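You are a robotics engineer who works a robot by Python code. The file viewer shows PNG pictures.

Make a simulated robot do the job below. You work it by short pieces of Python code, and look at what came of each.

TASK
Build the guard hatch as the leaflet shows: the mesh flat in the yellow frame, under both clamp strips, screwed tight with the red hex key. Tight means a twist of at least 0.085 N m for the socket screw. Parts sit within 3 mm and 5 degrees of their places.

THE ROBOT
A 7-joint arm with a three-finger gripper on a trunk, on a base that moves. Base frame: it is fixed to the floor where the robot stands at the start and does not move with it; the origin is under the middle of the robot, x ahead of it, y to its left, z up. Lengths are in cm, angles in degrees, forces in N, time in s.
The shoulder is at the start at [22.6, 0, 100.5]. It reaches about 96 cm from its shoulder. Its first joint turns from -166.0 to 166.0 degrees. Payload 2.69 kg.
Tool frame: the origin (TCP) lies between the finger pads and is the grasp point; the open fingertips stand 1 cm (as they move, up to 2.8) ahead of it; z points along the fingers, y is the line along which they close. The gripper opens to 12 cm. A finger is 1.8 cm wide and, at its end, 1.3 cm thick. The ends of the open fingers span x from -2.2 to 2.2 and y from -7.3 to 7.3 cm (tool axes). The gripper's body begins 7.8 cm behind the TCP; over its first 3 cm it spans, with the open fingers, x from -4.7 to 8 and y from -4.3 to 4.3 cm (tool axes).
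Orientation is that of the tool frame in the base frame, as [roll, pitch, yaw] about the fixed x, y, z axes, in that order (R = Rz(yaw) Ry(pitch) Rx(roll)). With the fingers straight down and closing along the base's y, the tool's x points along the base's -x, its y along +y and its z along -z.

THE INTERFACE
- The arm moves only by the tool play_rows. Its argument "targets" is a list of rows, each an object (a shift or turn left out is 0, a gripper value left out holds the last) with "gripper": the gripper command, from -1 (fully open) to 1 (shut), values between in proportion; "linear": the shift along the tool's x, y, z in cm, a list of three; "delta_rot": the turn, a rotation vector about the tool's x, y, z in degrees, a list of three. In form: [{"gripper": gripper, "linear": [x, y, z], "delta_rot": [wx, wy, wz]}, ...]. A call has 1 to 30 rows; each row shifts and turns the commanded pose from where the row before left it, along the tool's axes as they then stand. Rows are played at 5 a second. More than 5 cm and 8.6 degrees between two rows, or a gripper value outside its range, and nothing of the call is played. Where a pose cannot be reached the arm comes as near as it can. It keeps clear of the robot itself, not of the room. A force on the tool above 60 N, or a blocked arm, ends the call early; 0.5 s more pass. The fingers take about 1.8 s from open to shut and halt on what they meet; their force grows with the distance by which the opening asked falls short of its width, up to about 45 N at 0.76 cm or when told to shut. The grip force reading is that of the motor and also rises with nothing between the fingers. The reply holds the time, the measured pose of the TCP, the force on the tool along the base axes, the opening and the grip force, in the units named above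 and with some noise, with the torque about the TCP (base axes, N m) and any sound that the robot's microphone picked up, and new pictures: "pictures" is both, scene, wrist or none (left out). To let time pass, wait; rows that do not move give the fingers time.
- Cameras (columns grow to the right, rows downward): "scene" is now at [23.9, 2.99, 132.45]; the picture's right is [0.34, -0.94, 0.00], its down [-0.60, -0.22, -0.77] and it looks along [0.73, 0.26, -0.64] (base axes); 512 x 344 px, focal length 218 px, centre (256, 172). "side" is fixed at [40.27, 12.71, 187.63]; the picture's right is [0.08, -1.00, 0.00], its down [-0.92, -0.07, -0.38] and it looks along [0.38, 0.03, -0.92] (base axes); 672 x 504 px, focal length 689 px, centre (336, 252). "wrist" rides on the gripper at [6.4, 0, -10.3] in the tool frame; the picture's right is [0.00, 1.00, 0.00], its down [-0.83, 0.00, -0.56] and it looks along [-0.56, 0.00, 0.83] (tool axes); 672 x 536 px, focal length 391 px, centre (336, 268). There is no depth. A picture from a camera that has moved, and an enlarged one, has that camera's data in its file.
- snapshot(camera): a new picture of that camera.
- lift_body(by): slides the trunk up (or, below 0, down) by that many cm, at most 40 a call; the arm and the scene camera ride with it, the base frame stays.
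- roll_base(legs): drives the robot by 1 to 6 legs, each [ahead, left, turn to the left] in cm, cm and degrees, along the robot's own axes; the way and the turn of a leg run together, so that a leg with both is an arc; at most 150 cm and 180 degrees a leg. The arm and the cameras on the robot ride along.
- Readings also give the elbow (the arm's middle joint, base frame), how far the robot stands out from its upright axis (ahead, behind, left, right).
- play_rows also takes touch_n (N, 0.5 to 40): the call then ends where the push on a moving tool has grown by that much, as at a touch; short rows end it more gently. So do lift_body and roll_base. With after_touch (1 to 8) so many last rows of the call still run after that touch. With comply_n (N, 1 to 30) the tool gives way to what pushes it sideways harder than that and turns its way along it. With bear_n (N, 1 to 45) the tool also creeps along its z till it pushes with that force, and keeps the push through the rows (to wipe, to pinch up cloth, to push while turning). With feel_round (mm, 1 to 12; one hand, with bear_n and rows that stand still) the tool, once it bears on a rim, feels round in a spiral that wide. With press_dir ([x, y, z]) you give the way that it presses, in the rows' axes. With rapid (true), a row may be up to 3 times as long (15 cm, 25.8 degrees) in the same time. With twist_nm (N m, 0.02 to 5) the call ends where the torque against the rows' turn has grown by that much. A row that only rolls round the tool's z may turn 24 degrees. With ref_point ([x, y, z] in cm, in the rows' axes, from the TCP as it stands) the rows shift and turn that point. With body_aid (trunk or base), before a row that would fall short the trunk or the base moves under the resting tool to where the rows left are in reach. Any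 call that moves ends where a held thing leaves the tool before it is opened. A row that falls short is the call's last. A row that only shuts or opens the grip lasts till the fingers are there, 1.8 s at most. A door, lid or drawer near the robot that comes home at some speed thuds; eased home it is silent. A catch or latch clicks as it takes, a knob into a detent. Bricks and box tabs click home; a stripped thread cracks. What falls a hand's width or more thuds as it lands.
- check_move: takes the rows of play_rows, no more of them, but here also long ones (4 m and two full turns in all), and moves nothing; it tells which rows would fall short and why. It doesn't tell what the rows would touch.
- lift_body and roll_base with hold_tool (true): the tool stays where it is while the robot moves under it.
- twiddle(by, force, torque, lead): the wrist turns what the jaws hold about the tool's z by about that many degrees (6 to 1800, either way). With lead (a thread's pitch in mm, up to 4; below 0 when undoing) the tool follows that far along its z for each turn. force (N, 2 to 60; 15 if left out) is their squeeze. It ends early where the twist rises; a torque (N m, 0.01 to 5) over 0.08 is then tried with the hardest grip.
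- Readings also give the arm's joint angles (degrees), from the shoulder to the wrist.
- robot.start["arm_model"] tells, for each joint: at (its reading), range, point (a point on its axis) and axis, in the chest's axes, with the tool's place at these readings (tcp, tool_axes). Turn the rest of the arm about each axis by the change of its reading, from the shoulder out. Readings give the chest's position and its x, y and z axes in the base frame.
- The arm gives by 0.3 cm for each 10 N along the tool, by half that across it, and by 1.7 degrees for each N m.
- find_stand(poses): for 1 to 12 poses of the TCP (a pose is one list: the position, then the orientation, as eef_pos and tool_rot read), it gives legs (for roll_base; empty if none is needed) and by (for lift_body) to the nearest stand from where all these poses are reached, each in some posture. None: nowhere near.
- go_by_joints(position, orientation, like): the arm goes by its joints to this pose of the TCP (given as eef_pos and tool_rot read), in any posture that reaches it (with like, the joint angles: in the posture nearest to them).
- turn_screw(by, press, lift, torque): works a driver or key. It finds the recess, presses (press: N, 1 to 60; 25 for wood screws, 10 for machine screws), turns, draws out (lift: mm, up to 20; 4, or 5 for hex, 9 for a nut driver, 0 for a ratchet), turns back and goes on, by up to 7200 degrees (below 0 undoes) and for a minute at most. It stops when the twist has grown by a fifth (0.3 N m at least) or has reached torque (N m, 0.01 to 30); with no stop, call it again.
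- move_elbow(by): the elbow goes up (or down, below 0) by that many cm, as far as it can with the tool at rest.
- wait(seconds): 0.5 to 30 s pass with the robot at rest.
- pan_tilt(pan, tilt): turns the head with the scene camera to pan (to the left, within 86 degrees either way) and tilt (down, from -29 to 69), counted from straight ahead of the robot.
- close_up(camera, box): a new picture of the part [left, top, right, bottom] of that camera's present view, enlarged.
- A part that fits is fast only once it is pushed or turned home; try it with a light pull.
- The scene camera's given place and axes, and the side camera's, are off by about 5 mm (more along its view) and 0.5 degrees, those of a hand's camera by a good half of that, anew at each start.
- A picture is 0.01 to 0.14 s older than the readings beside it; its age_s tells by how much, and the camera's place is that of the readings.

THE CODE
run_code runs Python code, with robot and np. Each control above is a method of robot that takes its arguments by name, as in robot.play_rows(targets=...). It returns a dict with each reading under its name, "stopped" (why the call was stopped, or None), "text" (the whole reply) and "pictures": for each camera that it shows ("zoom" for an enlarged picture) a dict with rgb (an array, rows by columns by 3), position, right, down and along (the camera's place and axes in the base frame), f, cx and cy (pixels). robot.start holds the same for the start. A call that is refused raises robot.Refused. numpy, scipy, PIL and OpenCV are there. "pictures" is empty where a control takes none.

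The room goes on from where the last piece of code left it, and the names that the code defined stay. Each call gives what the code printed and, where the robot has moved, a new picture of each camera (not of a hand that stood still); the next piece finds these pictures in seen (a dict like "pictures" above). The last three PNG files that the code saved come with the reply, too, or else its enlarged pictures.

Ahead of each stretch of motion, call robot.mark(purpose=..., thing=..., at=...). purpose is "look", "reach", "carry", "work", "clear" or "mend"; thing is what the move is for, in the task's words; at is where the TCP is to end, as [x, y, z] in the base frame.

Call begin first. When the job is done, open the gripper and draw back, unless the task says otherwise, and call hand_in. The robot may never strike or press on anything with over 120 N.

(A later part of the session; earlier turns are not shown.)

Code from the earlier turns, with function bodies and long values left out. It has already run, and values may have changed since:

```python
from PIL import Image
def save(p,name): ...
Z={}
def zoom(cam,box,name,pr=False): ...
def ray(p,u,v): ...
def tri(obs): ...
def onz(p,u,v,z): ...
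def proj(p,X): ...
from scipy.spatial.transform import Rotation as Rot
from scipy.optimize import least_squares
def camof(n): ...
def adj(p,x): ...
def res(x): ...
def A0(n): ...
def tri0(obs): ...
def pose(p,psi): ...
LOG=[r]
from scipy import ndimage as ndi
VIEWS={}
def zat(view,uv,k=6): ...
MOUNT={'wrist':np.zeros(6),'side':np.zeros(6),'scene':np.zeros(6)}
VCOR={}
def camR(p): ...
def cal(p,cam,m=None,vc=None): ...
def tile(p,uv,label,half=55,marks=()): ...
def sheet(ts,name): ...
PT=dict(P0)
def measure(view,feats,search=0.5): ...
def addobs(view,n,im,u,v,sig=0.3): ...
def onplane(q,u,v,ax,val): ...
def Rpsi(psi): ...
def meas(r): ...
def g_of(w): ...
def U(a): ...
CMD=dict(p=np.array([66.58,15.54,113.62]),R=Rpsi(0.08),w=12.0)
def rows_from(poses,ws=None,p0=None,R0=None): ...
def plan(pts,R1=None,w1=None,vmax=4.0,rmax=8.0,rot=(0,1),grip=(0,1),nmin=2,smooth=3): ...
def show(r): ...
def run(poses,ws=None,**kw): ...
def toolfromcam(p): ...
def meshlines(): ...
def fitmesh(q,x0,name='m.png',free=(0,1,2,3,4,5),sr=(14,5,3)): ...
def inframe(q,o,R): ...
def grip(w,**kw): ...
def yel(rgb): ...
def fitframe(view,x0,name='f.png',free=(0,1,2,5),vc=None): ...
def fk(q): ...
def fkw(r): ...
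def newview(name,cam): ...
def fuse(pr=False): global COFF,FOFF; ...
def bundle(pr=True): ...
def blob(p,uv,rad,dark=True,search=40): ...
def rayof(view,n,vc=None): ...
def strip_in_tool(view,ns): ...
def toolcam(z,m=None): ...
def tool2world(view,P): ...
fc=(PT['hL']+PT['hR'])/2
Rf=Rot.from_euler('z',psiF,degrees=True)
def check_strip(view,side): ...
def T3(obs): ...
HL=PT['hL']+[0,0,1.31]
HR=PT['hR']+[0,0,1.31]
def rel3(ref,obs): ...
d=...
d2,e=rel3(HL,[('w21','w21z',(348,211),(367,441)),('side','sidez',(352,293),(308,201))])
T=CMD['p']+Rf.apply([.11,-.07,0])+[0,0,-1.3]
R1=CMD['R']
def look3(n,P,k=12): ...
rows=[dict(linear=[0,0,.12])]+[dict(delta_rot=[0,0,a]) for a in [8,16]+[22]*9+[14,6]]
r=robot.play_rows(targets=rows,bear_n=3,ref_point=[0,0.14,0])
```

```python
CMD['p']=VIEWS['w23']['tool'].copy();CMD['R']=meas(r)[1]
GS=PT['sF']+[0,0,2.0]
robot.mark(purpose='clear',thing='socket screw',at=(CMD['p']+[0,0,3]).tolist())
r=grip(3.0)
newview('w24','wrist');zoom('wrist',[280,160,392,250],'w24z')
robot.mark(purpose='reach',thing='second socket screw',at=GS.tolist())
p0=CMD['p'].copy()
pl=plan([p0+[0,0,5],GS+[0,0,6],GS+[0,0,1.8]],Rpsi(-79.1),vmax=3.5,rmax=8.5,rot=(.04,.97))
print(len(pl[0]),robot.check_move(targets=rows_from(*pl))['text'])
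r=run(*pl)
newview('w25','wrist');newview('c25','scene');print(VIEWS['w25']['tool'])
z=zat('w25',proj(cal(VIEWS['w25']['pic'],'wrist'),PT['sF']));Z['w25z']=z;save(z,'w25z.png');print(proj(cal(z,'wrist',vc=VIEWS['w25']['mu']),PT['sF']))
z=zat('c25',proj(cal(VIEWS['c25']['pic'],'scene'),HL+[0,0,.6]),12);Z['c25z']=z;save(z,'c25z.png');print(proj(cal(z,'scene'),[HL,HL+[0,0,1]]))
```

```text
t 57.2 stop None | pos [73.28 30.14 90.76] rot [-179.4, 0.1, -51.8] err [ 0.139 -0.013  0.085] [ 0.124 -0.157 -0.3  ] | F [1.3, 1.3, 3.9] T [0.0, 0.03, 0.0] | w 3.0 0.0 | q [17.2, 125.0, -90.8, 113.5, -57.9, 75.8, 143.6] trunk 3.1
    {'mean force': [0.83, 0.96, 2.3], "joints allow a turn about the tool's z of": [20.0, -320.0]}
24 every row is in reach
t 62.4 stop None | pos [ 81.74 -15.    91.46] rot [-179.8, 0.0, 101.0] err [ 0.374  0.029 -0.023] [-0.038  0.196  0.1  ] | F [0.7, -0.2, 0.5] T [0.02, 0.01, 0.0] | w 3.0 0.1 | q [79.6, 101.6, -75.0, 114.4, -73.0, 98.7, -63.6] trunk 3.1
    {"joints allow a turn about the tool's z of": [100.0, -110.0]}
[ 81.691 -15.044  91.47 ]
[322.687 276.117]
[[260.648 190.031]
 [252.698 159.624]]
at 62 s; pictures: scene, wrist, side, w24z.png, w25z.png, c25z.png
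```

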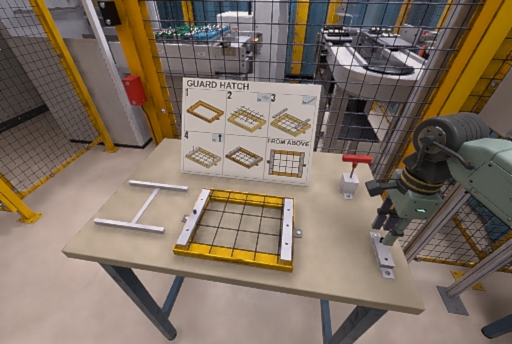

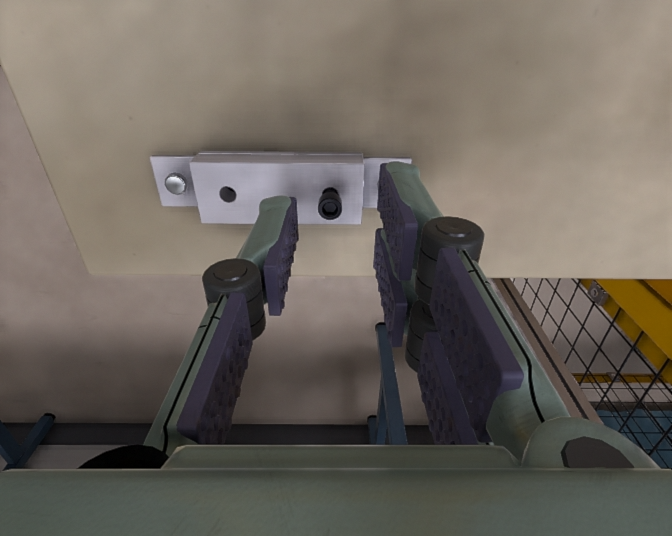

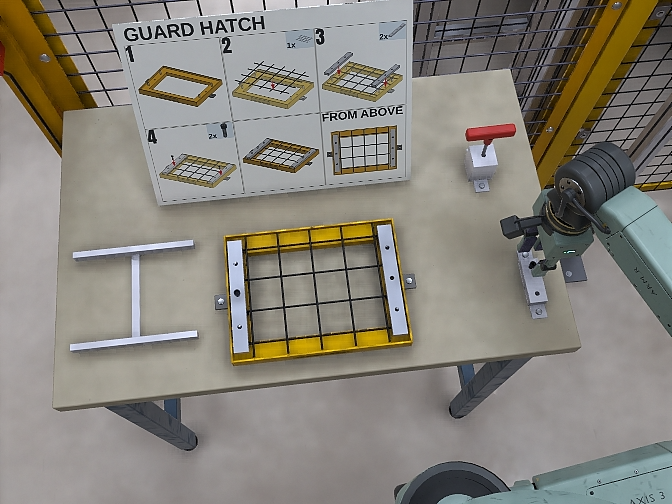

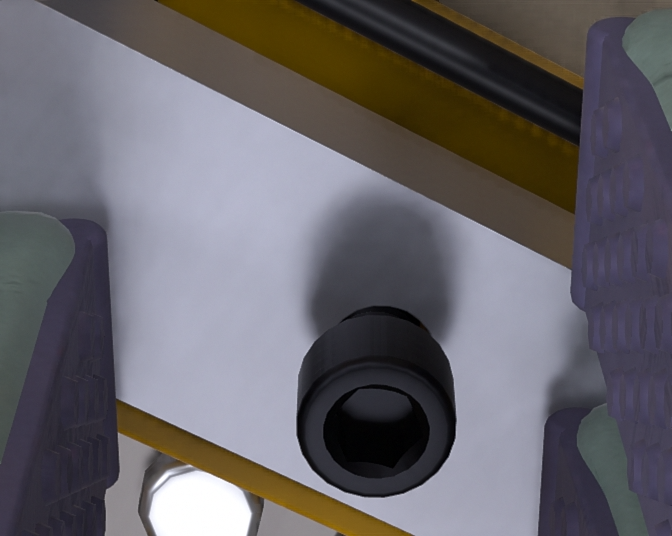

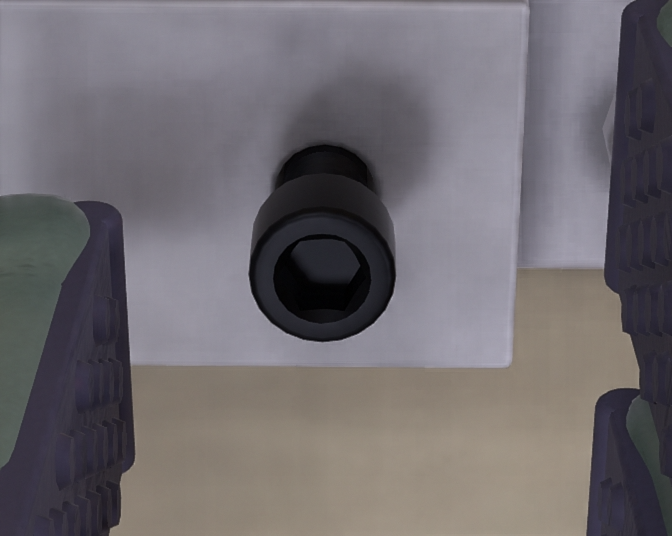

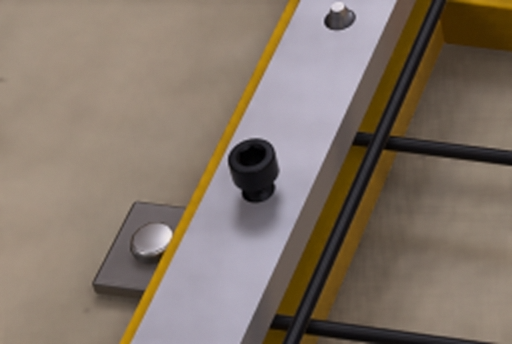

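```python
addobs('w25','sF','w25z',322.5,278.5)
s_=onz(*rayof('w25','sF'),87.68);print(s_,onplane(toolcam(Z['w25z']),322.5,278.5,2,3.79))
CMD['p']=VIEWS['w25']['tool'].copy();CMD['R']=Rot.from_rotvec([0,.12,0],degrees=True)*Rpsi(-79.05)
GS=s_-0.12*U(10.9)+[0,0,2.0]
poses,_=plan([GS+[0,0,1],GS],Rpsi(-79.1),vmax=.8)
r=run(poses+[poses[-1]],[None]*len(poses)+[0.3])
newview('w26','wrist');print(VIEWS['w26']['tool'])
zoom('wrist',[280,160,392,250],'w26z');
```

```text
[ 81.373 -15.05   87.68 ] [ 0.051 -0.299  3.79 ]
t 64.0 stop None | pos [ 81.3  -15.01  89.67] rot [-179.8, 0.0, 101.0] err [ 0.045  0.063 -0.01 ] [-0.038  0.196  0.1  ] | F [-0.2, -0.1, 0.3] T [-0.02, 0.03, -0.01] | w 0.68 17.5 | q [80.3, 100.2, -76.7, 116.2, -74.7, 97.4, -63.1] trunk 3.1
    {"joints allow a turn about the tool's z of": [110.0, -110.0]}
[ 81.28  -15.035  89.627]
at 64 s; pictures: scene, wrist, side, w26z.png
```

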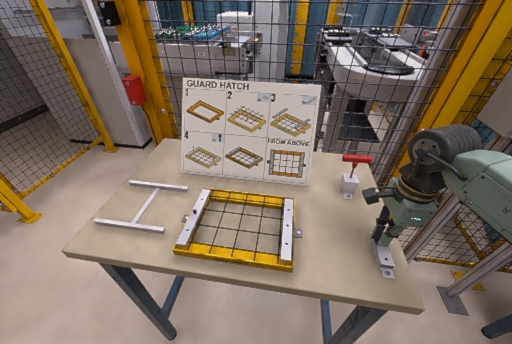

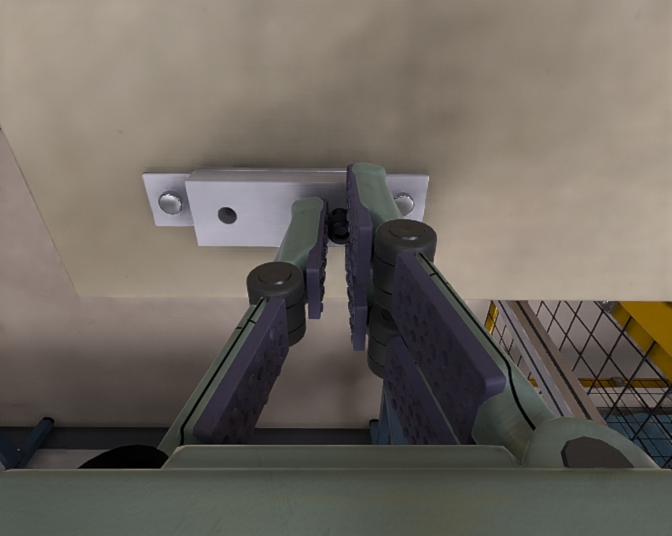

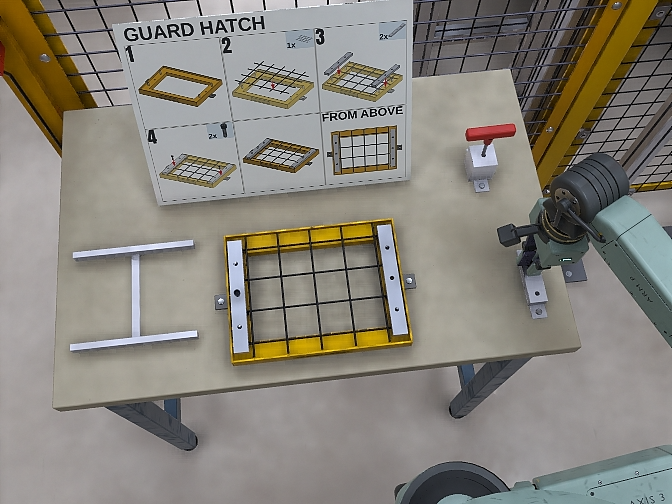

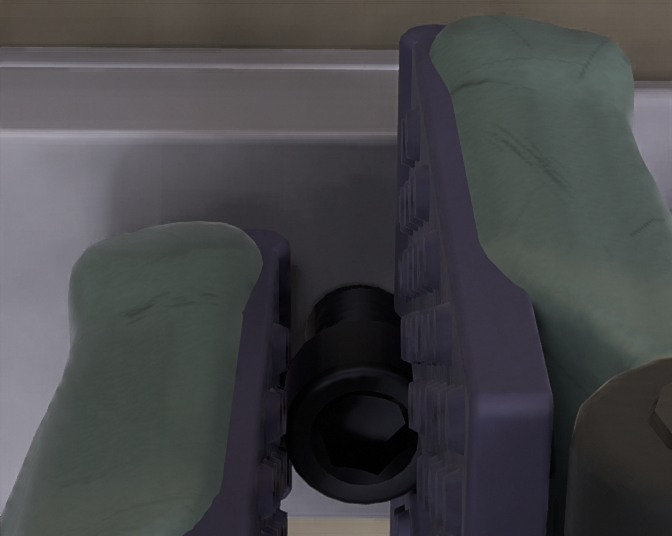

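```python
TS=HR-Rpsi(-19.1).apply([0,.12,0])+[0,0,3.1]
robot.mark(purpose='carry',thing='second socket screw',at=TS.tolist())
CMD['p']=(CMD['p']+VIEWS['w26']['tool'])/2;CMD['R']=Rot.from_rotvec([0,.1,0],degrees=True)*Rpsi(-79.05)
p0=CMD['p'].copy()
keep=dict(CMD);CMD['p']=p0+[0,0,2.2]
pb,_=plan([p0+[0,0,7],TS+[0,0,5],TS+[0,0,2.2]],Rpsi(-19.1),vmax=4);CMD.update(keep)
pa=[(p0+[0,0,z],CMD['R']) for z in(.3,.8,1.5,2.2)]
print(robot.check_move(targets=rows_from(pa+pb))['text'])
r=run(pa+pb)
newview('w27','wrist');newview('c27','scene');print(Rf.inv().apply(VIEWS['w27']['tool']-TS))
look3(27,HR+[0,0,1.2])
```

```text
every row is in reach
t 67.2 stop None | pos [77.35  6.65 92.81] rot [-179.9, -0.1, 161.2] err [-0.094  0.027 -0.115] [-0.062  0.127  0.3  ] | F [0.5, 0.9, -0.3] T [0.05, 0.02, -0.01] | w 0.68 17.7 | q [55.6, 105.6, -70.9, 125.2, -66.2, 96.0, -87.7] trunk 3.1
    {"joints allow a turn about the tool's z of": [260.0, -90.0]}
[-0.1    0.1    2.127]
at 67 s; pictures: scene, wrist, side, w27z.png, c27z.png, sidez.png
```

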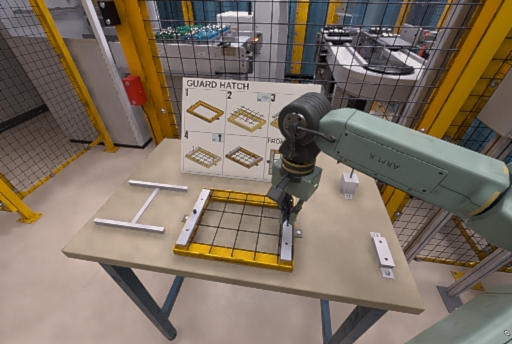

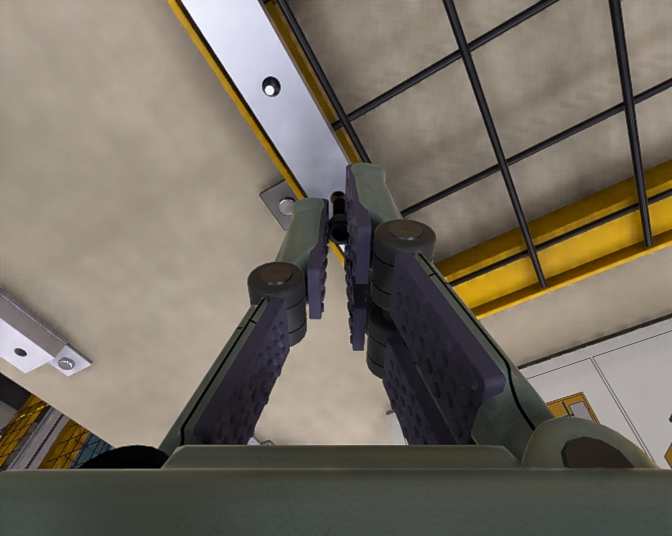

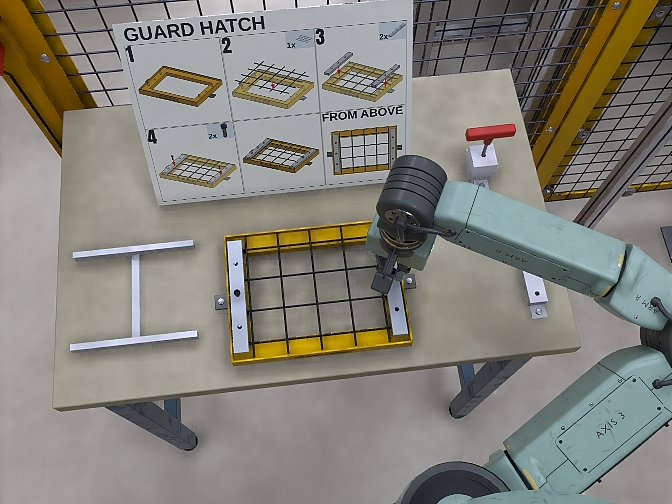

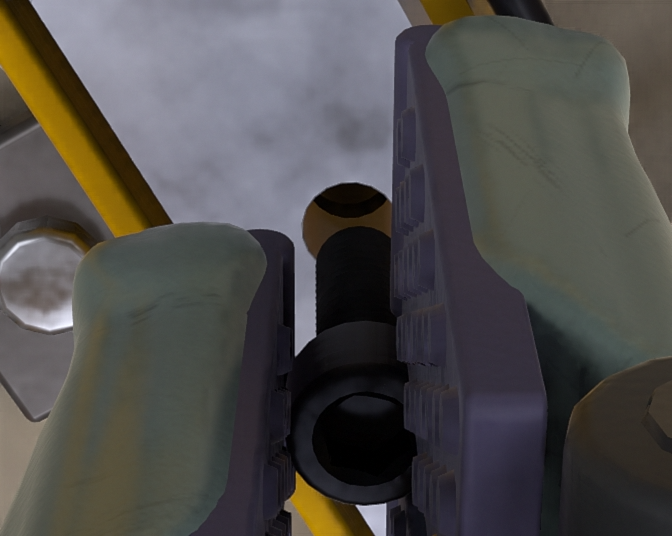

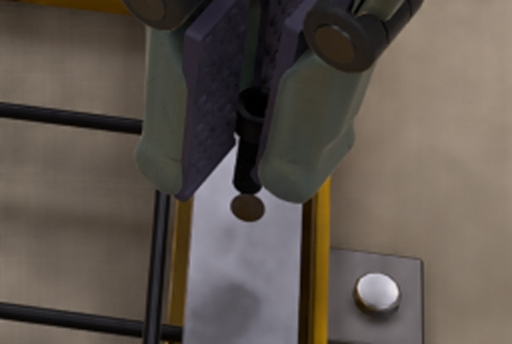

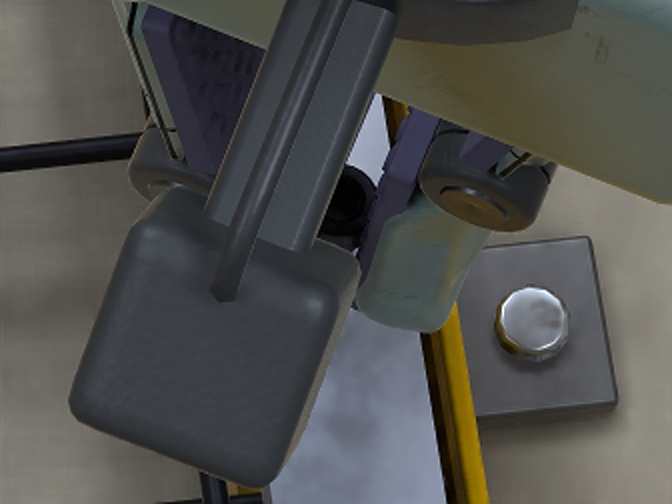

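```python
Rt=Rot.from_euler('z',-19.1,degrees=True)
d,e=rel3(HR,[('w27','w27z',(351,226),(359,266)),('c27','c27z',(247.5,207),(247,182))]);print('tip-hole',Rt.inv().apply(d),e)
h=VIEWS['w27']['tool'][2]-87.62
print(Rt.inv().apply(VIEWS['w27']['tool']-HR), onplane(toolcam(Z['w27z']),359,266,0,0),onplane(toolcam(Z['w27z']),351,226,2,h))
xm=fitmesh(cal(VIEWS['w27']['pic'],'wrist'),[fc[0],fc[1],86.5,0,0,-79.1],free=(0,1,2,5));print(tool2world('w27',[0,0,0])[2]-(xm[2]-.15+1.31))
```

```text
tip-hole [-0.084  0.053  0.872] [0.007 0.007]
[-0.136 -0.083  5.227] [0.    0.103 4.384] [-0.071  0.054  5.232]
mesh [ 75.106  18.521  86.571   0.      0.    -79.142] n 177 rms 0.22
5.137961555890811
at 67 s; pictures: m.png
```

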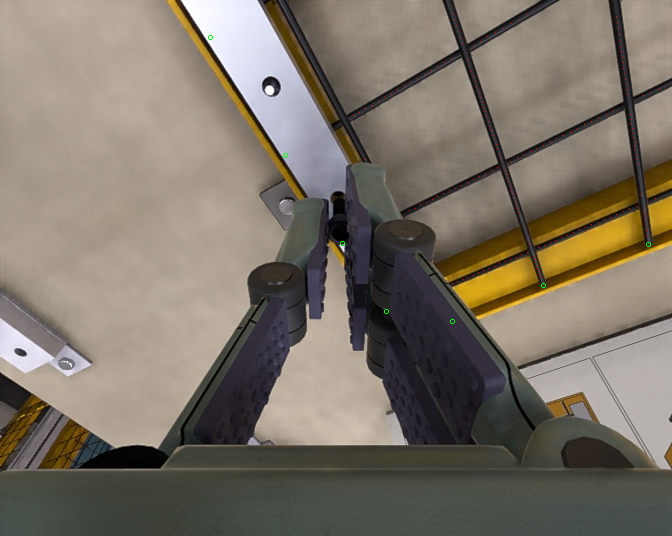

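```python
T=CMD['p']+Rt.apply([.07,-.045,0])+[0,0,-.82];R1=CMD['R']
r=run([(T+[0,0,z],R1) for z in(.55,.25,.05,-.1,-.3,-.6,-.9,-1.1,-1.25,-1.35,-1.45,-1.55,-1.65)],touch_n=3)
newview('w28','wrist');newview('c28','scene');print(Rt.inv().apply(VIEWS['w28']['tool']-HR))
look3(28,HR+[0,0,1.2])
```

```text
t 70.3 stop stopped in row 13: the force on the tool changed by as much as was asked; the commanded pose now lies on the row's line, as far along as the tool got | pos [77.48  6.54 90.65] rot [180.0, -0.1, 161.2] err [-0.015 -0.017  0.195] [0.032 0.095 0.3  ] | F [0.4, -0.3, 0.5] T [0.01, -0.03, 0.0] | w 0.62 18.0 | q [55.8, 104.0, -73.5, 126.7, -68.9, 94.3, -87.5] trunk 3.1
    {"joints allow a turn about the tool's z of": [260.0, -90.0], 'stopped in row 13': "the force on the tool changed by as much as was asked; the commanded pose now lies on the row's line, as far along as the tool got"}
[ 0.004 -0.15   3.014]
at 70 s; pictures: scene, wrist, side, w28z.png, c28z.png, sidez.png
```

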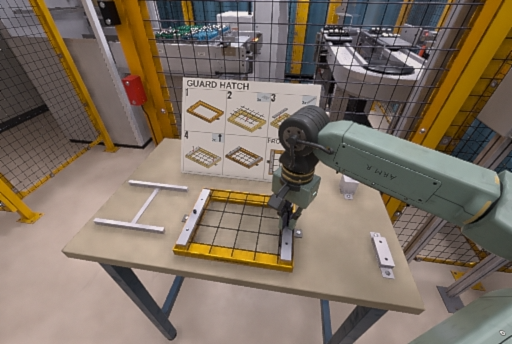

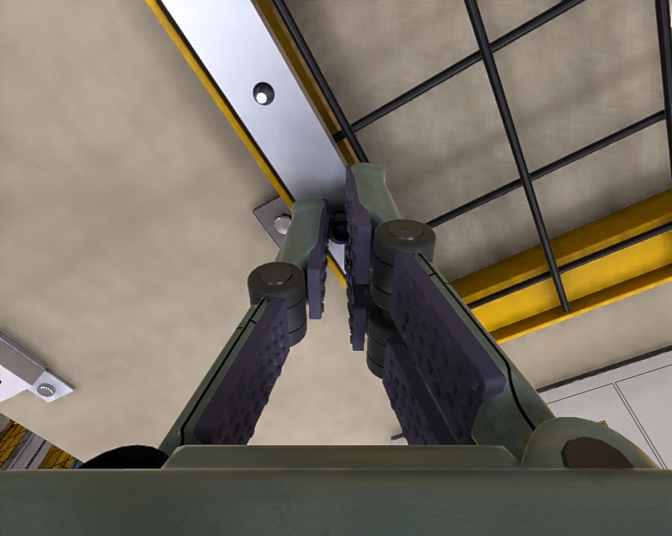

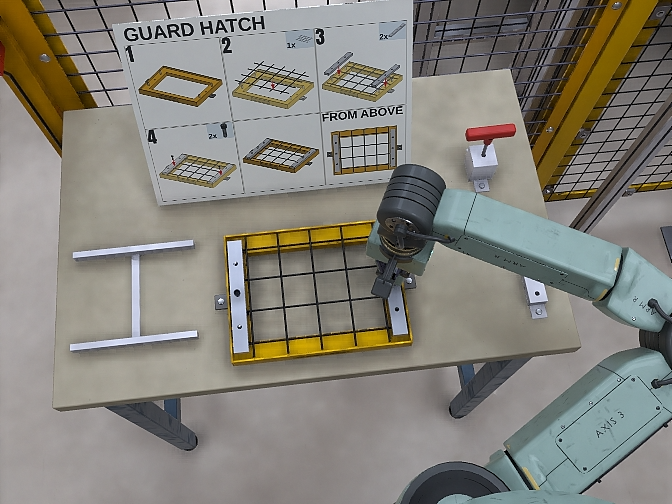

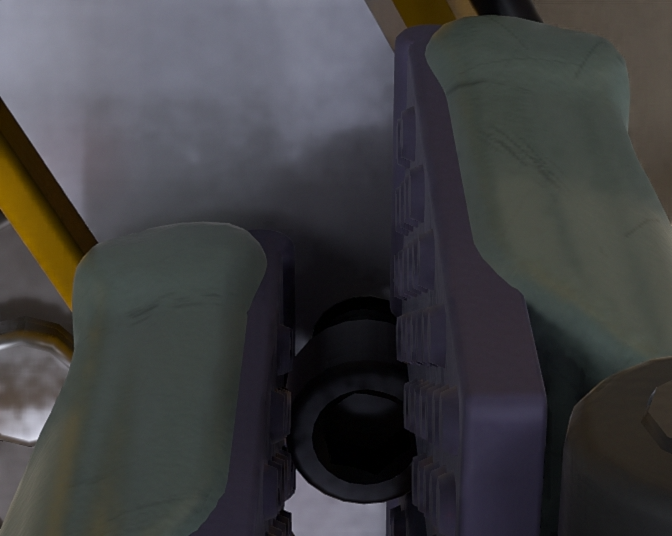

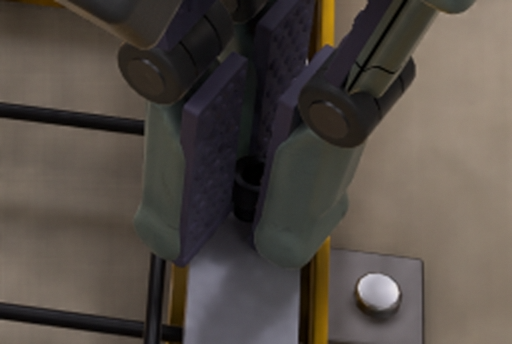

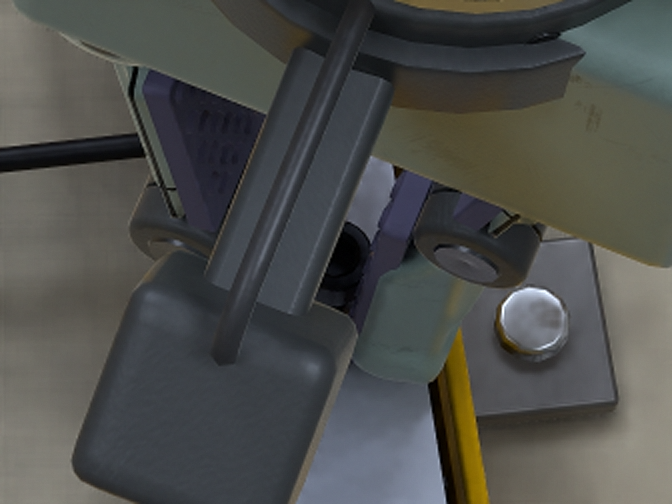

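```python
zoom('side',[435,112,547,196],'key2')
robot.mark(purpose='work',thing='second socket screw',at=(VIEWS['w28']['tool']+[0,0,-.1]).tolist())
rows=[dict(delta_rot=[0,0,a]) for a in [7,16]+[22]*9+[13,6]]
print(robot.check_move(targets=rows)['text'])
r=robot.play_rows(targets=rows,bear_n=3,ref_point=[0,0.13,0]);LOG.append(r);print(r['text'])
newview('w29','wrist');newview('c29','scene');print(Rf.inv().apply(VIEWS['w29']['tool']-HR))
zoom('wrist',[280,160,392,250],'w29z');zoom('scene',[315,145,400,202],'s29k');
```

```text
every row is in reach
time_s: 73.5
eef_pos: [77.6, 6.71, 90.52]
tool_rot: [-179.8, -0.2, -78.9]
ft_force: [3.8, 0.0, 3.4]
wrist_torque: [-0.01, -0.02, 0.05]
gripper_width: 0.68
gripper_force: 17.6
joint angles: [60.2, 124.9, -82.5, 126.5, -57.5, 75.2, 143.2]
elbow: [59.55, -23.46, 121.27]
joints allow a turn about the tool's z of: [20.0, -330.0]
trunk travel left (down, up): [-58.2, 3.1]
robot x, y, heading: [19.33, -0.16, 0.0]
stands out: [63.0, 30.6, 30.6, 31.2]
chest position: [32.04, -0.06, 100.56]
chest axes: [[1.0, -0.0013, 0.0], [0.0013, 1.0, 0.0], [0.0, 0.0, 1.0]]
head pan, tilt: [19.8, 39.5]
[ 0.121 -0.025  2.973]
at 73 s; pictures: scene, wrist, side, key2.png, w29z.png, s29k.png
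```

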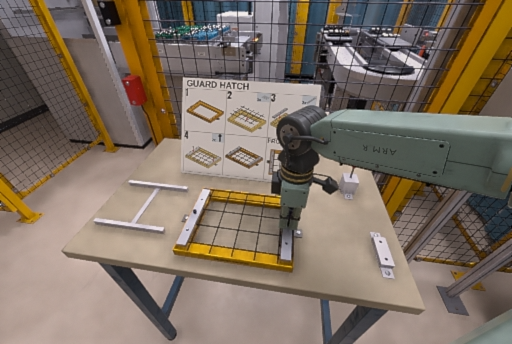

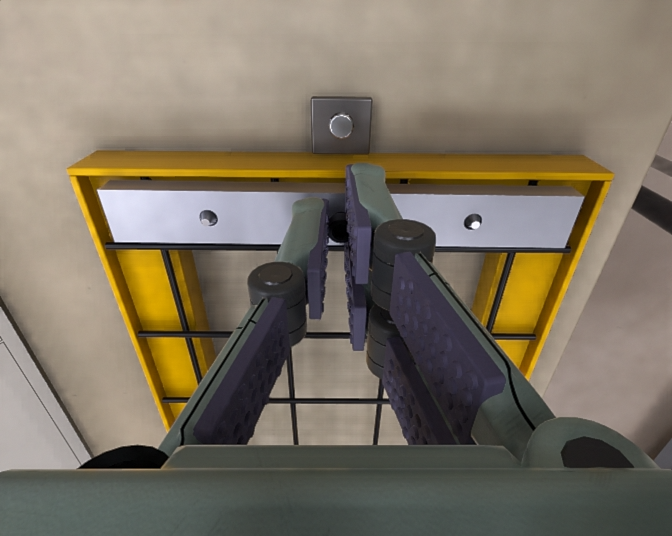

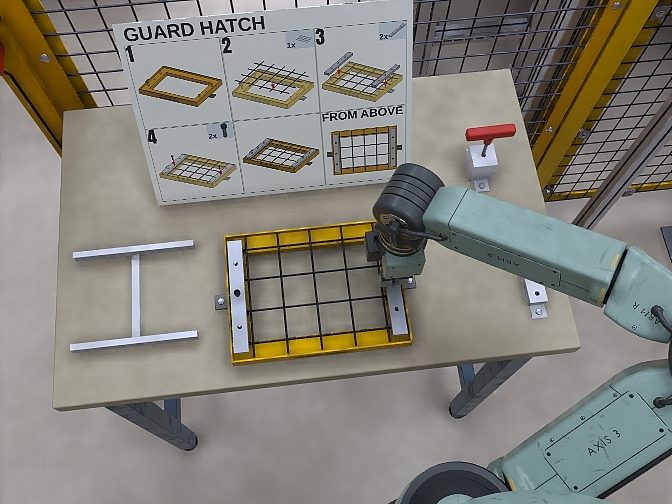

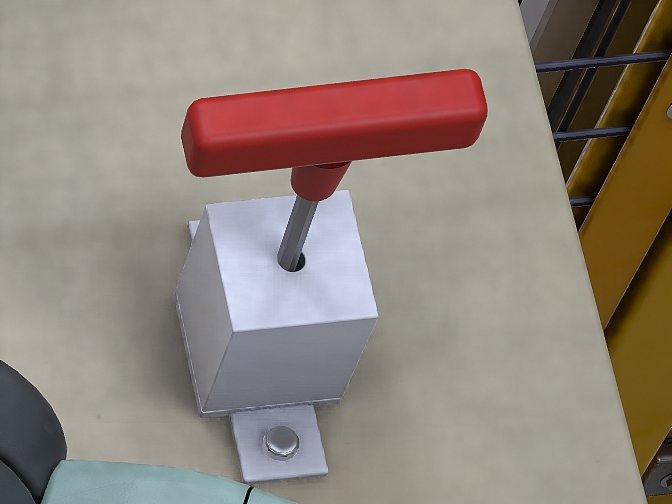

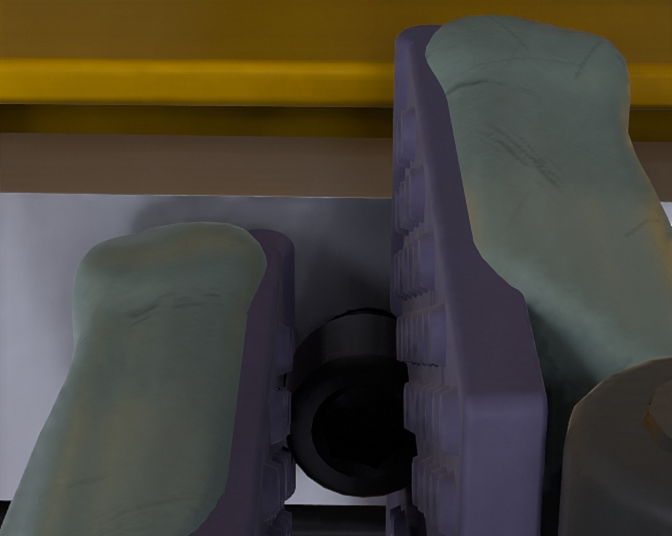

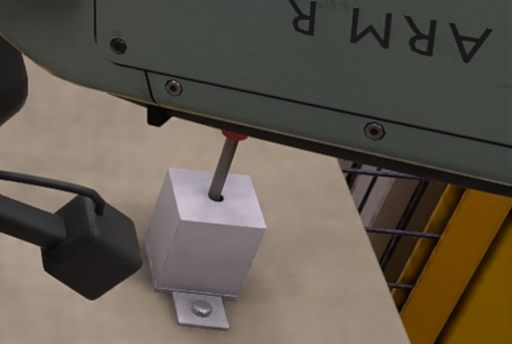

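```python
def Q(v,im): return cal(Z[im],VIEWS[v]['cam'],vc=VCOR.get(v,VIEWS[v].get('mu')))
addobs('w14','khole','w14k',281,174);addobs('side','khole','key2',292,261.5);addobs('c29','khole','s29k',216.5,197.5,.15)
SD=bundle(False);print(PT['khole'],SD['khole'],MOUNT['wrist'],PT['hL'],PT['hR'])
LO=[('side','key2',[(287,262),(307,199)]),('w14','w14k',[(295,177),(153,421)]),('w1','w1_key',[(316,249),(274.5,344)]),('c29','s29k',[(215,195),(231,141)])]
def lres(x):
    A=np.array([x[0],x[1],90]);B=A+[x[2]*3,x[3]*3,3];r=[]
    for v,im,ps in LO:
        q=Q(v,im);a,b=proj(q,A),proj(q,B);d=(b-a)/np.linalg.norm(b-a)
        r+=[d[0]*(p[1]+.5-a[1])-d[1]*(p[0]+.5-a[0]) for p in ps]
    return np.array(r)
s=least_squares(lres,[98.9,-7,0,0]);print(s.x,np.degrees(s.x[2:]),s.fun)
def redpts(im,box=None):
    a=np.asarray(Z[im]['rgb']).astype(float);m=(a[...,0]>1.7*a[...,1])&(a[...,0]>45)&(a[...,2]>.5*a[...,1]);lab,n=ndi.label(ndi.binary_opening(m));m=lab==1+np.argmax(ndi.sum(m,lab,range(1,n+1)));y,x=np.nonzero(m);return np.c_[x+.5,y+.5]
HV=[('side','key2',list(range(150,400,15))+[45,60]),('c0','s_key',list(range(165,380,15))),('w1','w1_key',list(range(-45,80,15)))]
RP={im:redpts(im) for _,im,_ in HV}
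def hres(x):
    ax=np.array([x[2],x[3],1]);c=np.array([x[0],x[1],90])+ax*(x[4]-90);ax/=np.linalg.norm(ax);e1=U(x[5]);e1-=ax*(e1@ax);e2=np.cross(ax,e1);rr=.3
    C=np.array([c+i*e1*(x[6]/2-rr)+j*e2*(x[7]/2-rr)+k*ax*(x[8]/2-rr) for i in(-1,1) for j in(-1,1) for k in(-1,1)]);r=list(lres(x))
    for v,im,angs in HV:
        q=Q(v,im);uv=proj(q,C);rad=rr*q['f']/((C-q['position'])@q['along'])
        for a in angs: n=U(a)[:2];r.append(((uv@n+rad).max()-(RP[im]@n).max()-.3)*.7)
    return np.array(r)
s=least_squares(hres,[*s.x,96.5,101,8,1.6,1.6],loss='soft_l1');KX=s.x;print(KX,np.degrees(KX[2:4]),np.abs(s.fun).max())
```

```text
[98.933 -7.061 89.761] [0.088 0.052 0.141] [-0.093 -0.136 -0.495  0.077  0.115  0.045] [72.96  30.085 86.311] [77.485  6.724 86.31 ]
[99.186 -6.981  0.001  0.048] [0.042 2.729] [-0.276  0.917 -0.122 -1.063  0.195  2.255  0.207 -0.33 ]
[ 99.176  -6.977  -0.03    0.041  96.583 100.357   7.519   1.437   1.785] [-1.741  2.328] 7.396097005400605
at 73 s; pictures: none, as the robot has not moved
```

```python
print(s.fun.round(1))
HV=[('side','key2',list(range(150,400,15))+[45]),('c0','s_key',list(range(180,365,15))),('w1','w1_key',list(range(-10,80,15)))]
def h2(x): return np.r_[hres(x),(x[0]-PT['khole'][0])/.01]
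s=least_squares(h2,KX,loss='soft_l1');KX=s.x;print(KX,np.degrees(KX[2:4]),s.fun.round(1))
for v,im in(('side','key2'),('w14','w14k'),('w1','w1_key'),('c29','s29k')): print(im,proj(Q(v,im),PT['khole']))
```

```text
[ 0.2 -0.5  0.5 -7.4  0.4 -0.2  0.4 -1.1  0.8  0.5  0.  -0.2  0.3  0.5
 -0.  -0.7 -0.3 -0.   0.1  0.4  0.2 -0.1  0.3 -0.6 -0.6  0.  -0.6 -1.1
 -0.8 -1.1 -0.8 -0.7 -0.9 -1.  -0.9 -0.3 -0.3 -0.3 -0.5 -0.8 -0.8 -0.9
  0.3 -0.6 -0.1  0.4 -0.2  0.4  0.8  0.8  0.4]
[ 98.935  -6.867   0.008   0.023  96.58  101.118   7.563   1.419   1.747] [0.477 1.344] [ 1.7  0.4 -0.1 -7.6 -0.3 -0.5  1.9 -0.3  0.7  0.4  0.4  0.   0.3  0.5
  0.  -0.6 -0.3  0.   0.1  0.4  0.2 -0.2  0.6 -0.6 -0.8 -0.3 -0.7 -1.
 -0.7 -0.5 -0.7 -0.8 -0.6 -0.8 -0.8 -0.7 -0.8 -0.8 -0.7 -0.5 -0.2 -0.5
  0.7  1.   1.3  0.2]
key2 [293.117 261.6  ]
w14k [281.751 174.618]
w1_key [311.507 245.808]
s29k [216.939 198.033]
at 73 s; pictures: none, as the robot has not moved
```

```python
CMD['p']=VIEWS['w29']['tool']+[-.05,0,-.08];CMD['R']=meas(r)[1]
robot.mark(purpose='clear',thing='second socket screw',at=(CMD['p']+[0,0,3]).tolist())
r=grip(3.6)
newview('w30','wrist');zoom('wrist',[280,160,392,250],'w30z')
CMD['p']=VIEWS['w30']['tool'].copy()
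up=np.array([KX[2],KX[3],1]);up/=np.linalg.norm(up);KC=np.array([KX[0],KX[1],90])+up*(KX[4]-90)
def Rup(up,psi): return Rot.from_rotvec(np.cross([0,0,1.],up))*Rpsi(psi)
GK=KC-0.5*up
robot.mark(purpose='reach',thing='red hex key',at=GK.tolist())
p0=CMD['p'].copy()
pl=plan([p0+[0,0,5],GK+[-8,3,8.5],GK+8*up,GK+5*up],Rup(up,101.1),vmax=3.5)
print(len(pl[0]),robot.check_move(targets=rows_from(*pl))['text'])
r=run(*pl)
newview('w31','wrist');newview('c31','scene');print(VIEWS['w31']['tool'])
zoom('wrist',[196,60,476,300],'w31z');zoom('scene',[315,125,415,202],'s31k');
```

```text
t 74.8 stop None | pos [77.64  6.8  90.78] rot [-179.8, -0.2, -79.0] err [0.083 0.066 0.261] [-0.  -0.  -0.1] | F [2.1, -0.2, 4.4] T [-0.01, 0.06, -0.03] | w 3.55 0.1 | q [60.1, 124.9, -82.4, 126.2, -57.3, 75.5, 143.2] trunk 3.1
    {'mean force': [1.54, 0.15, 2.82], "joints allow a turn about the tool's z of": [20.0, -330.0]}
12 every row is in reach
t 77.7 stop None | pos [ 98.87  -6.64 100.88] rot [179.1, -1.3, -79.1] err [-0.157 -0.033 -0.197] [-0.105  0.156 -0.212] | F [-0.2, 0.6, 0.4] T [0.0, 0.02, 0.0] | w 3.63 0.2 | q [45.1, 112.0, -81.4, 72.2, -71.9, 105.5, 109.9] trunk 3.1
    {"joints allow a turn about the tool's z of": [60.0, -280.0]}
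[ 98.876  -6.616 100.885]
at 78 s; pictures: scene, wrist, side, w30z.png, w31z.png, s31k.png
```

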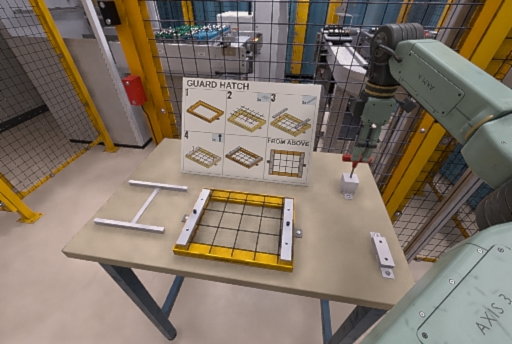

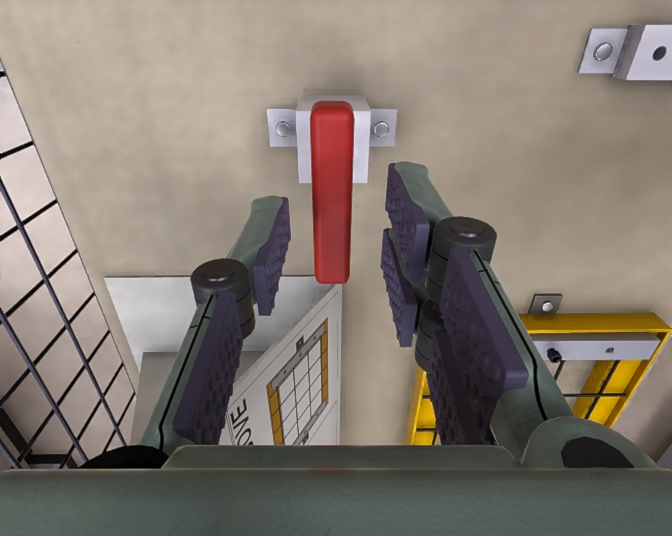

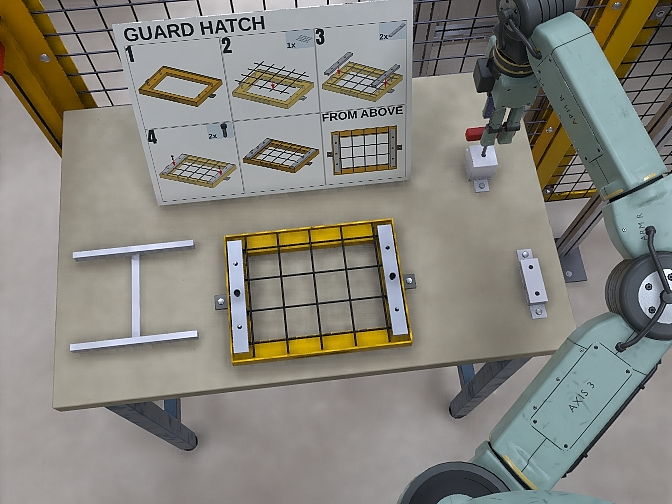

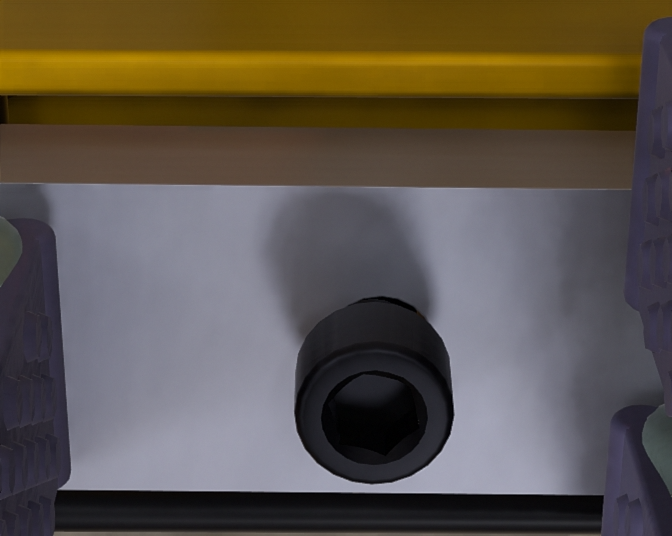

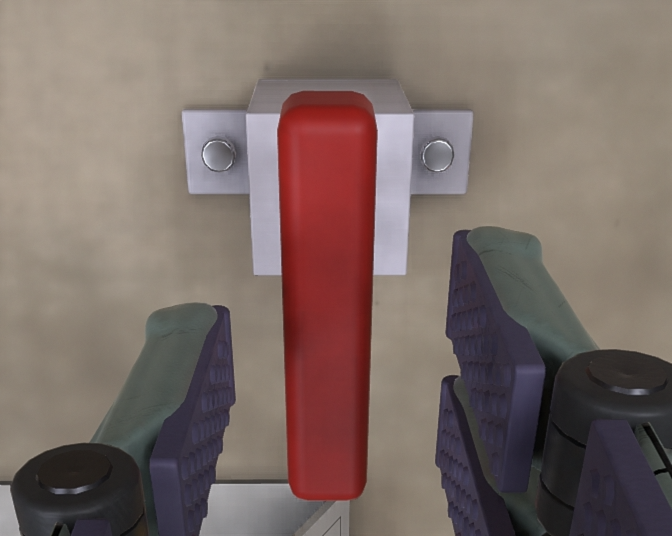

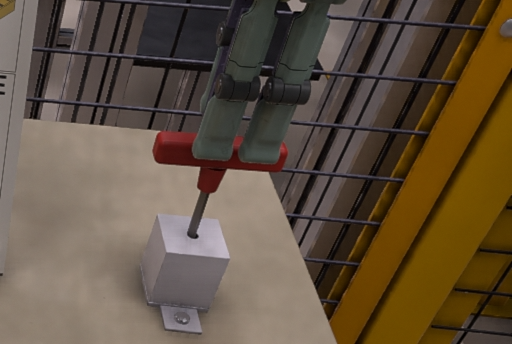

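```python
addobs('c31','khole','s31k',193,235.5,.15)
q=cal(Z['s31k'],'scene');o,d=ray(q,193.5,236);e=(PT['khole']-o)-d*((PT['khole']-o)@d);VCOR['c31']=np.r_[e,0,0,0];print(e)
LO=[('side','key2',[(287,262),(307,199)]),('w14','w14k',[(295,177)]),('w1','w1_key',[(316,249),(274.5,344)]),('c29','s29k',[(215,195),(231,141)]),('c31','s31k',[(192,233),(204.5,193)])]
HV=[('side','key2',list(range(150,400,15))+[45]),('c31','s31k',[135,150,165,180,195,210,225,240,330,345,0,15,30,45]),('w1','w1_key',list(range(-10,80,15))),('w31','w31z',list(range(0,360,15)))]
RP={im:redpts(im) for _,im,_ in HV}
s=least_squares(hres,KX,loss='soft_l1');K2=s.x;print(K2,np.degrees(K2[2:4]),s.fun.round(1))
up=np.array([K2[2],K2[3],1]);up/=np.linalg.norm(up);KC=np.array([K2[0],K2[1],90])+up*(K2[4]-90)
Rm=meas(r)[1];print('handle in tool',Rm.inv().apply(KC-VIEWS['w31']['tool']),'axis',np.degrees(Rm.inv().apply(-up)[:2]))
ims=[]
for n,P in(('L',HL),('R',HR)):
    for v in('c31','side'):
        z=zat(v,proj(cal(VIEWS[v]['pic'],VIEWS[v]['cam']),P+[0,0,1]),24);Z['hd'+n+v]=z;u=proj(cal(z,VIEWS[v]['cam'],vc=VCOR[v]),P+[0,0,1.05]);t=tile(z,u,n+v,150).resize((330,330));ims.append(t)
im=Image.new('RGB',(660,660))
for i,t in enumerate(ims): im.paste(t,(330*(i%2),330*(i//2)))
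im.point(lambda v:int(255*(v/255)**.6)).save('t.png')
```

```text
[-0.002  0.005 -0.004]
[ 99.089  -6.943  -0.004   0.025  96.412 100.794   7.573   1.532   1.668] [-0.22   1.432] [ 0.7 -1.  -0.  -0.  -0.8  0.8 -1.4  0.5 -0.6  0.2 -0.4 -0.4 -0.4 -0.1
  0.2 -0.2 -0.8 -0.8 -0.4 -0.1  0.4  0.5  0.2  1.7  1.3  1.4  2.1  1.
  0.5 -0.2  0.1 -0.3 -0.5 -0.4 -0.4 -0.4 -0.4  0.5  0.4  0.6  1.1  0.3
  0.5 -0.1  0.3 -0.2 -0.6 -0.7 -0.1  0.1  0.2 -0.1 -0.  -0.6  0.5  0.6
  0.8  0.8  0.2 -0.8  0.5  0.6  0.3 -0.3 -0.7 -1.9 -0.9 -0.8 -0.3 -0.4
 -0.2]
handle in tool [ 0.098 -0.224  4.476] axis [ 0.148 -0.845]
at 78 s; pictures: t.png
```

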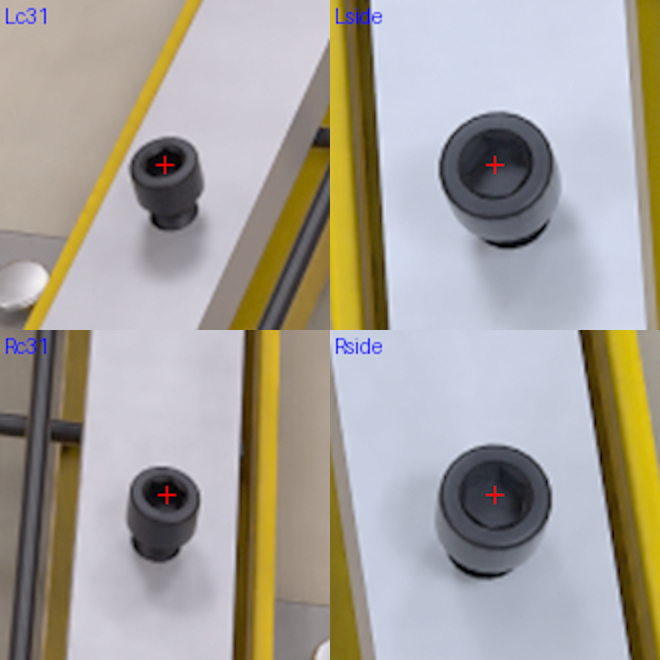

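```python
CMD['p']=VIEWS['w31']['tool'].copy();CMD['R']=Rm
GK=KC-0.5*up+[-.03,0,0];RK=Rup(up,100.8)
poses,_=plan([GK+3*up,GK],RK,vmax=1.8)
r=run(poses+[poses[-1]],[None]*len(poses)+[0.0])
newview('w32','wrist');newview('c32','scene');print(VIEWS['w32']['tool'],GK)
zoom('wrist',[196,100,476,400],'w32z');zoom('scene',[315,125,415,202],'s32k');
```

```text
t 80.0 stop None | pos [99.04 -6.63 95.77] rot [179.7, -1.7, -79.0] err [ 0.004  0.166 -0.14 ] [-0.295  0.195  0.193] | F [-0.4, 0.7, 0.2] T [0.0, 0.01, 0.0] | w 1.48 44.3 | q [47.1, 108.5, -83.7, 78.1, -74.4, 100.5, 112.1] trunk 3.1
    {"joints allow a turn about the tool's z of": [60.0, -280.0]}
[99.013 -6.629 95.704] [99.036 -6.796 95.91 ]
at 80 s; pictures: scene, wrist, side, w32z.png, s32k.png
```

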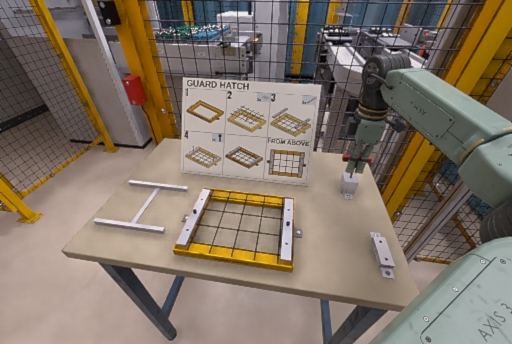

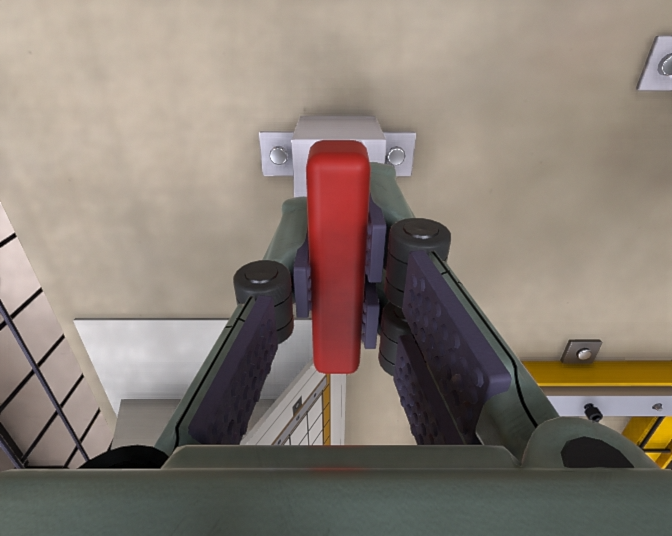

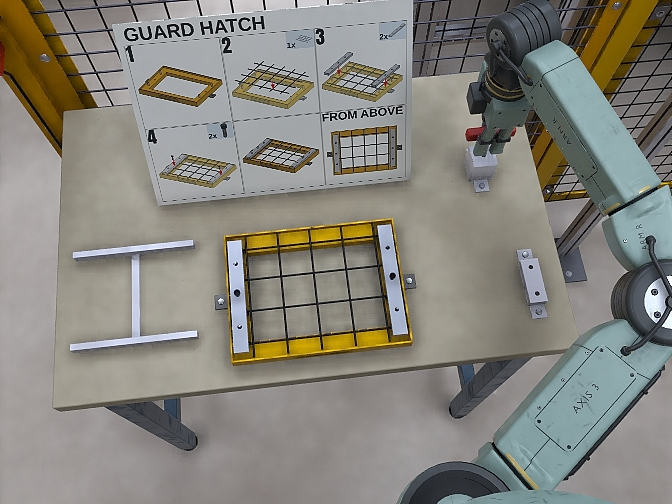

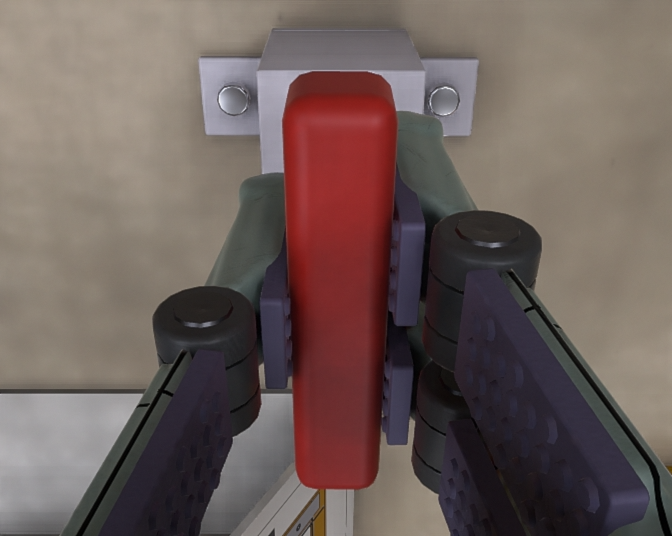

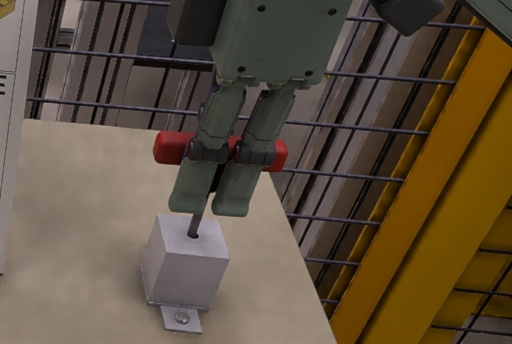

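```python
GKm=VIEWS['w32']['tool'].copy();RKm=meas(r)[1]
CMD['p']=GKm.copy();CMD['R']=RKm
SR=HR+[0,0,1.05];SL=HL+[0,0,1.05]
TK=SR+[0,0,11.7]
robot.mark(purpose='carry',thing='red hex key',at=TK.tolist())
pa=[(GKm+up*z,RKm) for z in(.4,1.3,2.6,4.0,5.3)]
keep=dict(CMD);CMD['p']=pa[-1][0]
pb,_=plan([GKm+up*8,TK+[0,0,4],TK],Rpsi(-82),vmax=4,rmax=8.5);CMD.update(keep)
print(len(pb))
if len(pb)>25:
    P=np.array([pa[-1][0]]+[p for p,_ in pb]);rv=(Rpsi(-82)*RKm.inv()).as_rotvec();s_=np.r_[0,np.cumsum(np.linalg.norm(np.diff(P,axis=0),axis=1))]
    v=np.r_[.6,np.ones(20),.85,.65,.45,.2];f=np.cumsum(v)/v.sum()
    pb=[(np.array([np.interp(a*s_[-1],s_,P[:,k]) for k in range(3)]),Rot.from_rotvec(rv*a)*RKm) for a in f];print(np.degrees(rv))
print(robot.check_move(targets=rows_from(pa+pb))['text'])
r=run(pa+pb)
newview('w33','wrist');newview('c33','scene');print(VIEWS['w33']['tool']-SR)
def look3(n,P,k=12,box=[280,95,392,185]):
    zoom('wrist',box,'w%dz'%n)
    for v in('c%d'%n,'side'):
        z=zat(v,proj(cal(VIEWS[v]['pic'],VIEWS[v]['cam']),P),k);Z[v+'z']=z;save(z,v+'z.png')
look3(33,SR+[0,0,2],9)
```

```text
26
[  0.024   2.667 176.985]
every row is in reach
t 86.4 stop None | pos [ 77.56   6.53 100.3 ] rot [179.7, -0.2, 98.1] err [ 0.077 -0.206 -0.075] [ 0.24  -0.269  0.099] | F [0.0, 0.5, -0.6] T [0.0, -0.03, 0.01] | w 1.48 44.9 | q [53.8, 108.0, -61.8, 118.1, -60.2, 104.2, -25.4] trunk 3.1
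    {"joints allow a turn about the tool's z of": [200.0, -150.0]}
[ 0.115 -0.129 11.627]
at 86 s; pictures: scene, wrist, side, w33z.png, c33z.png, sidez.png
```

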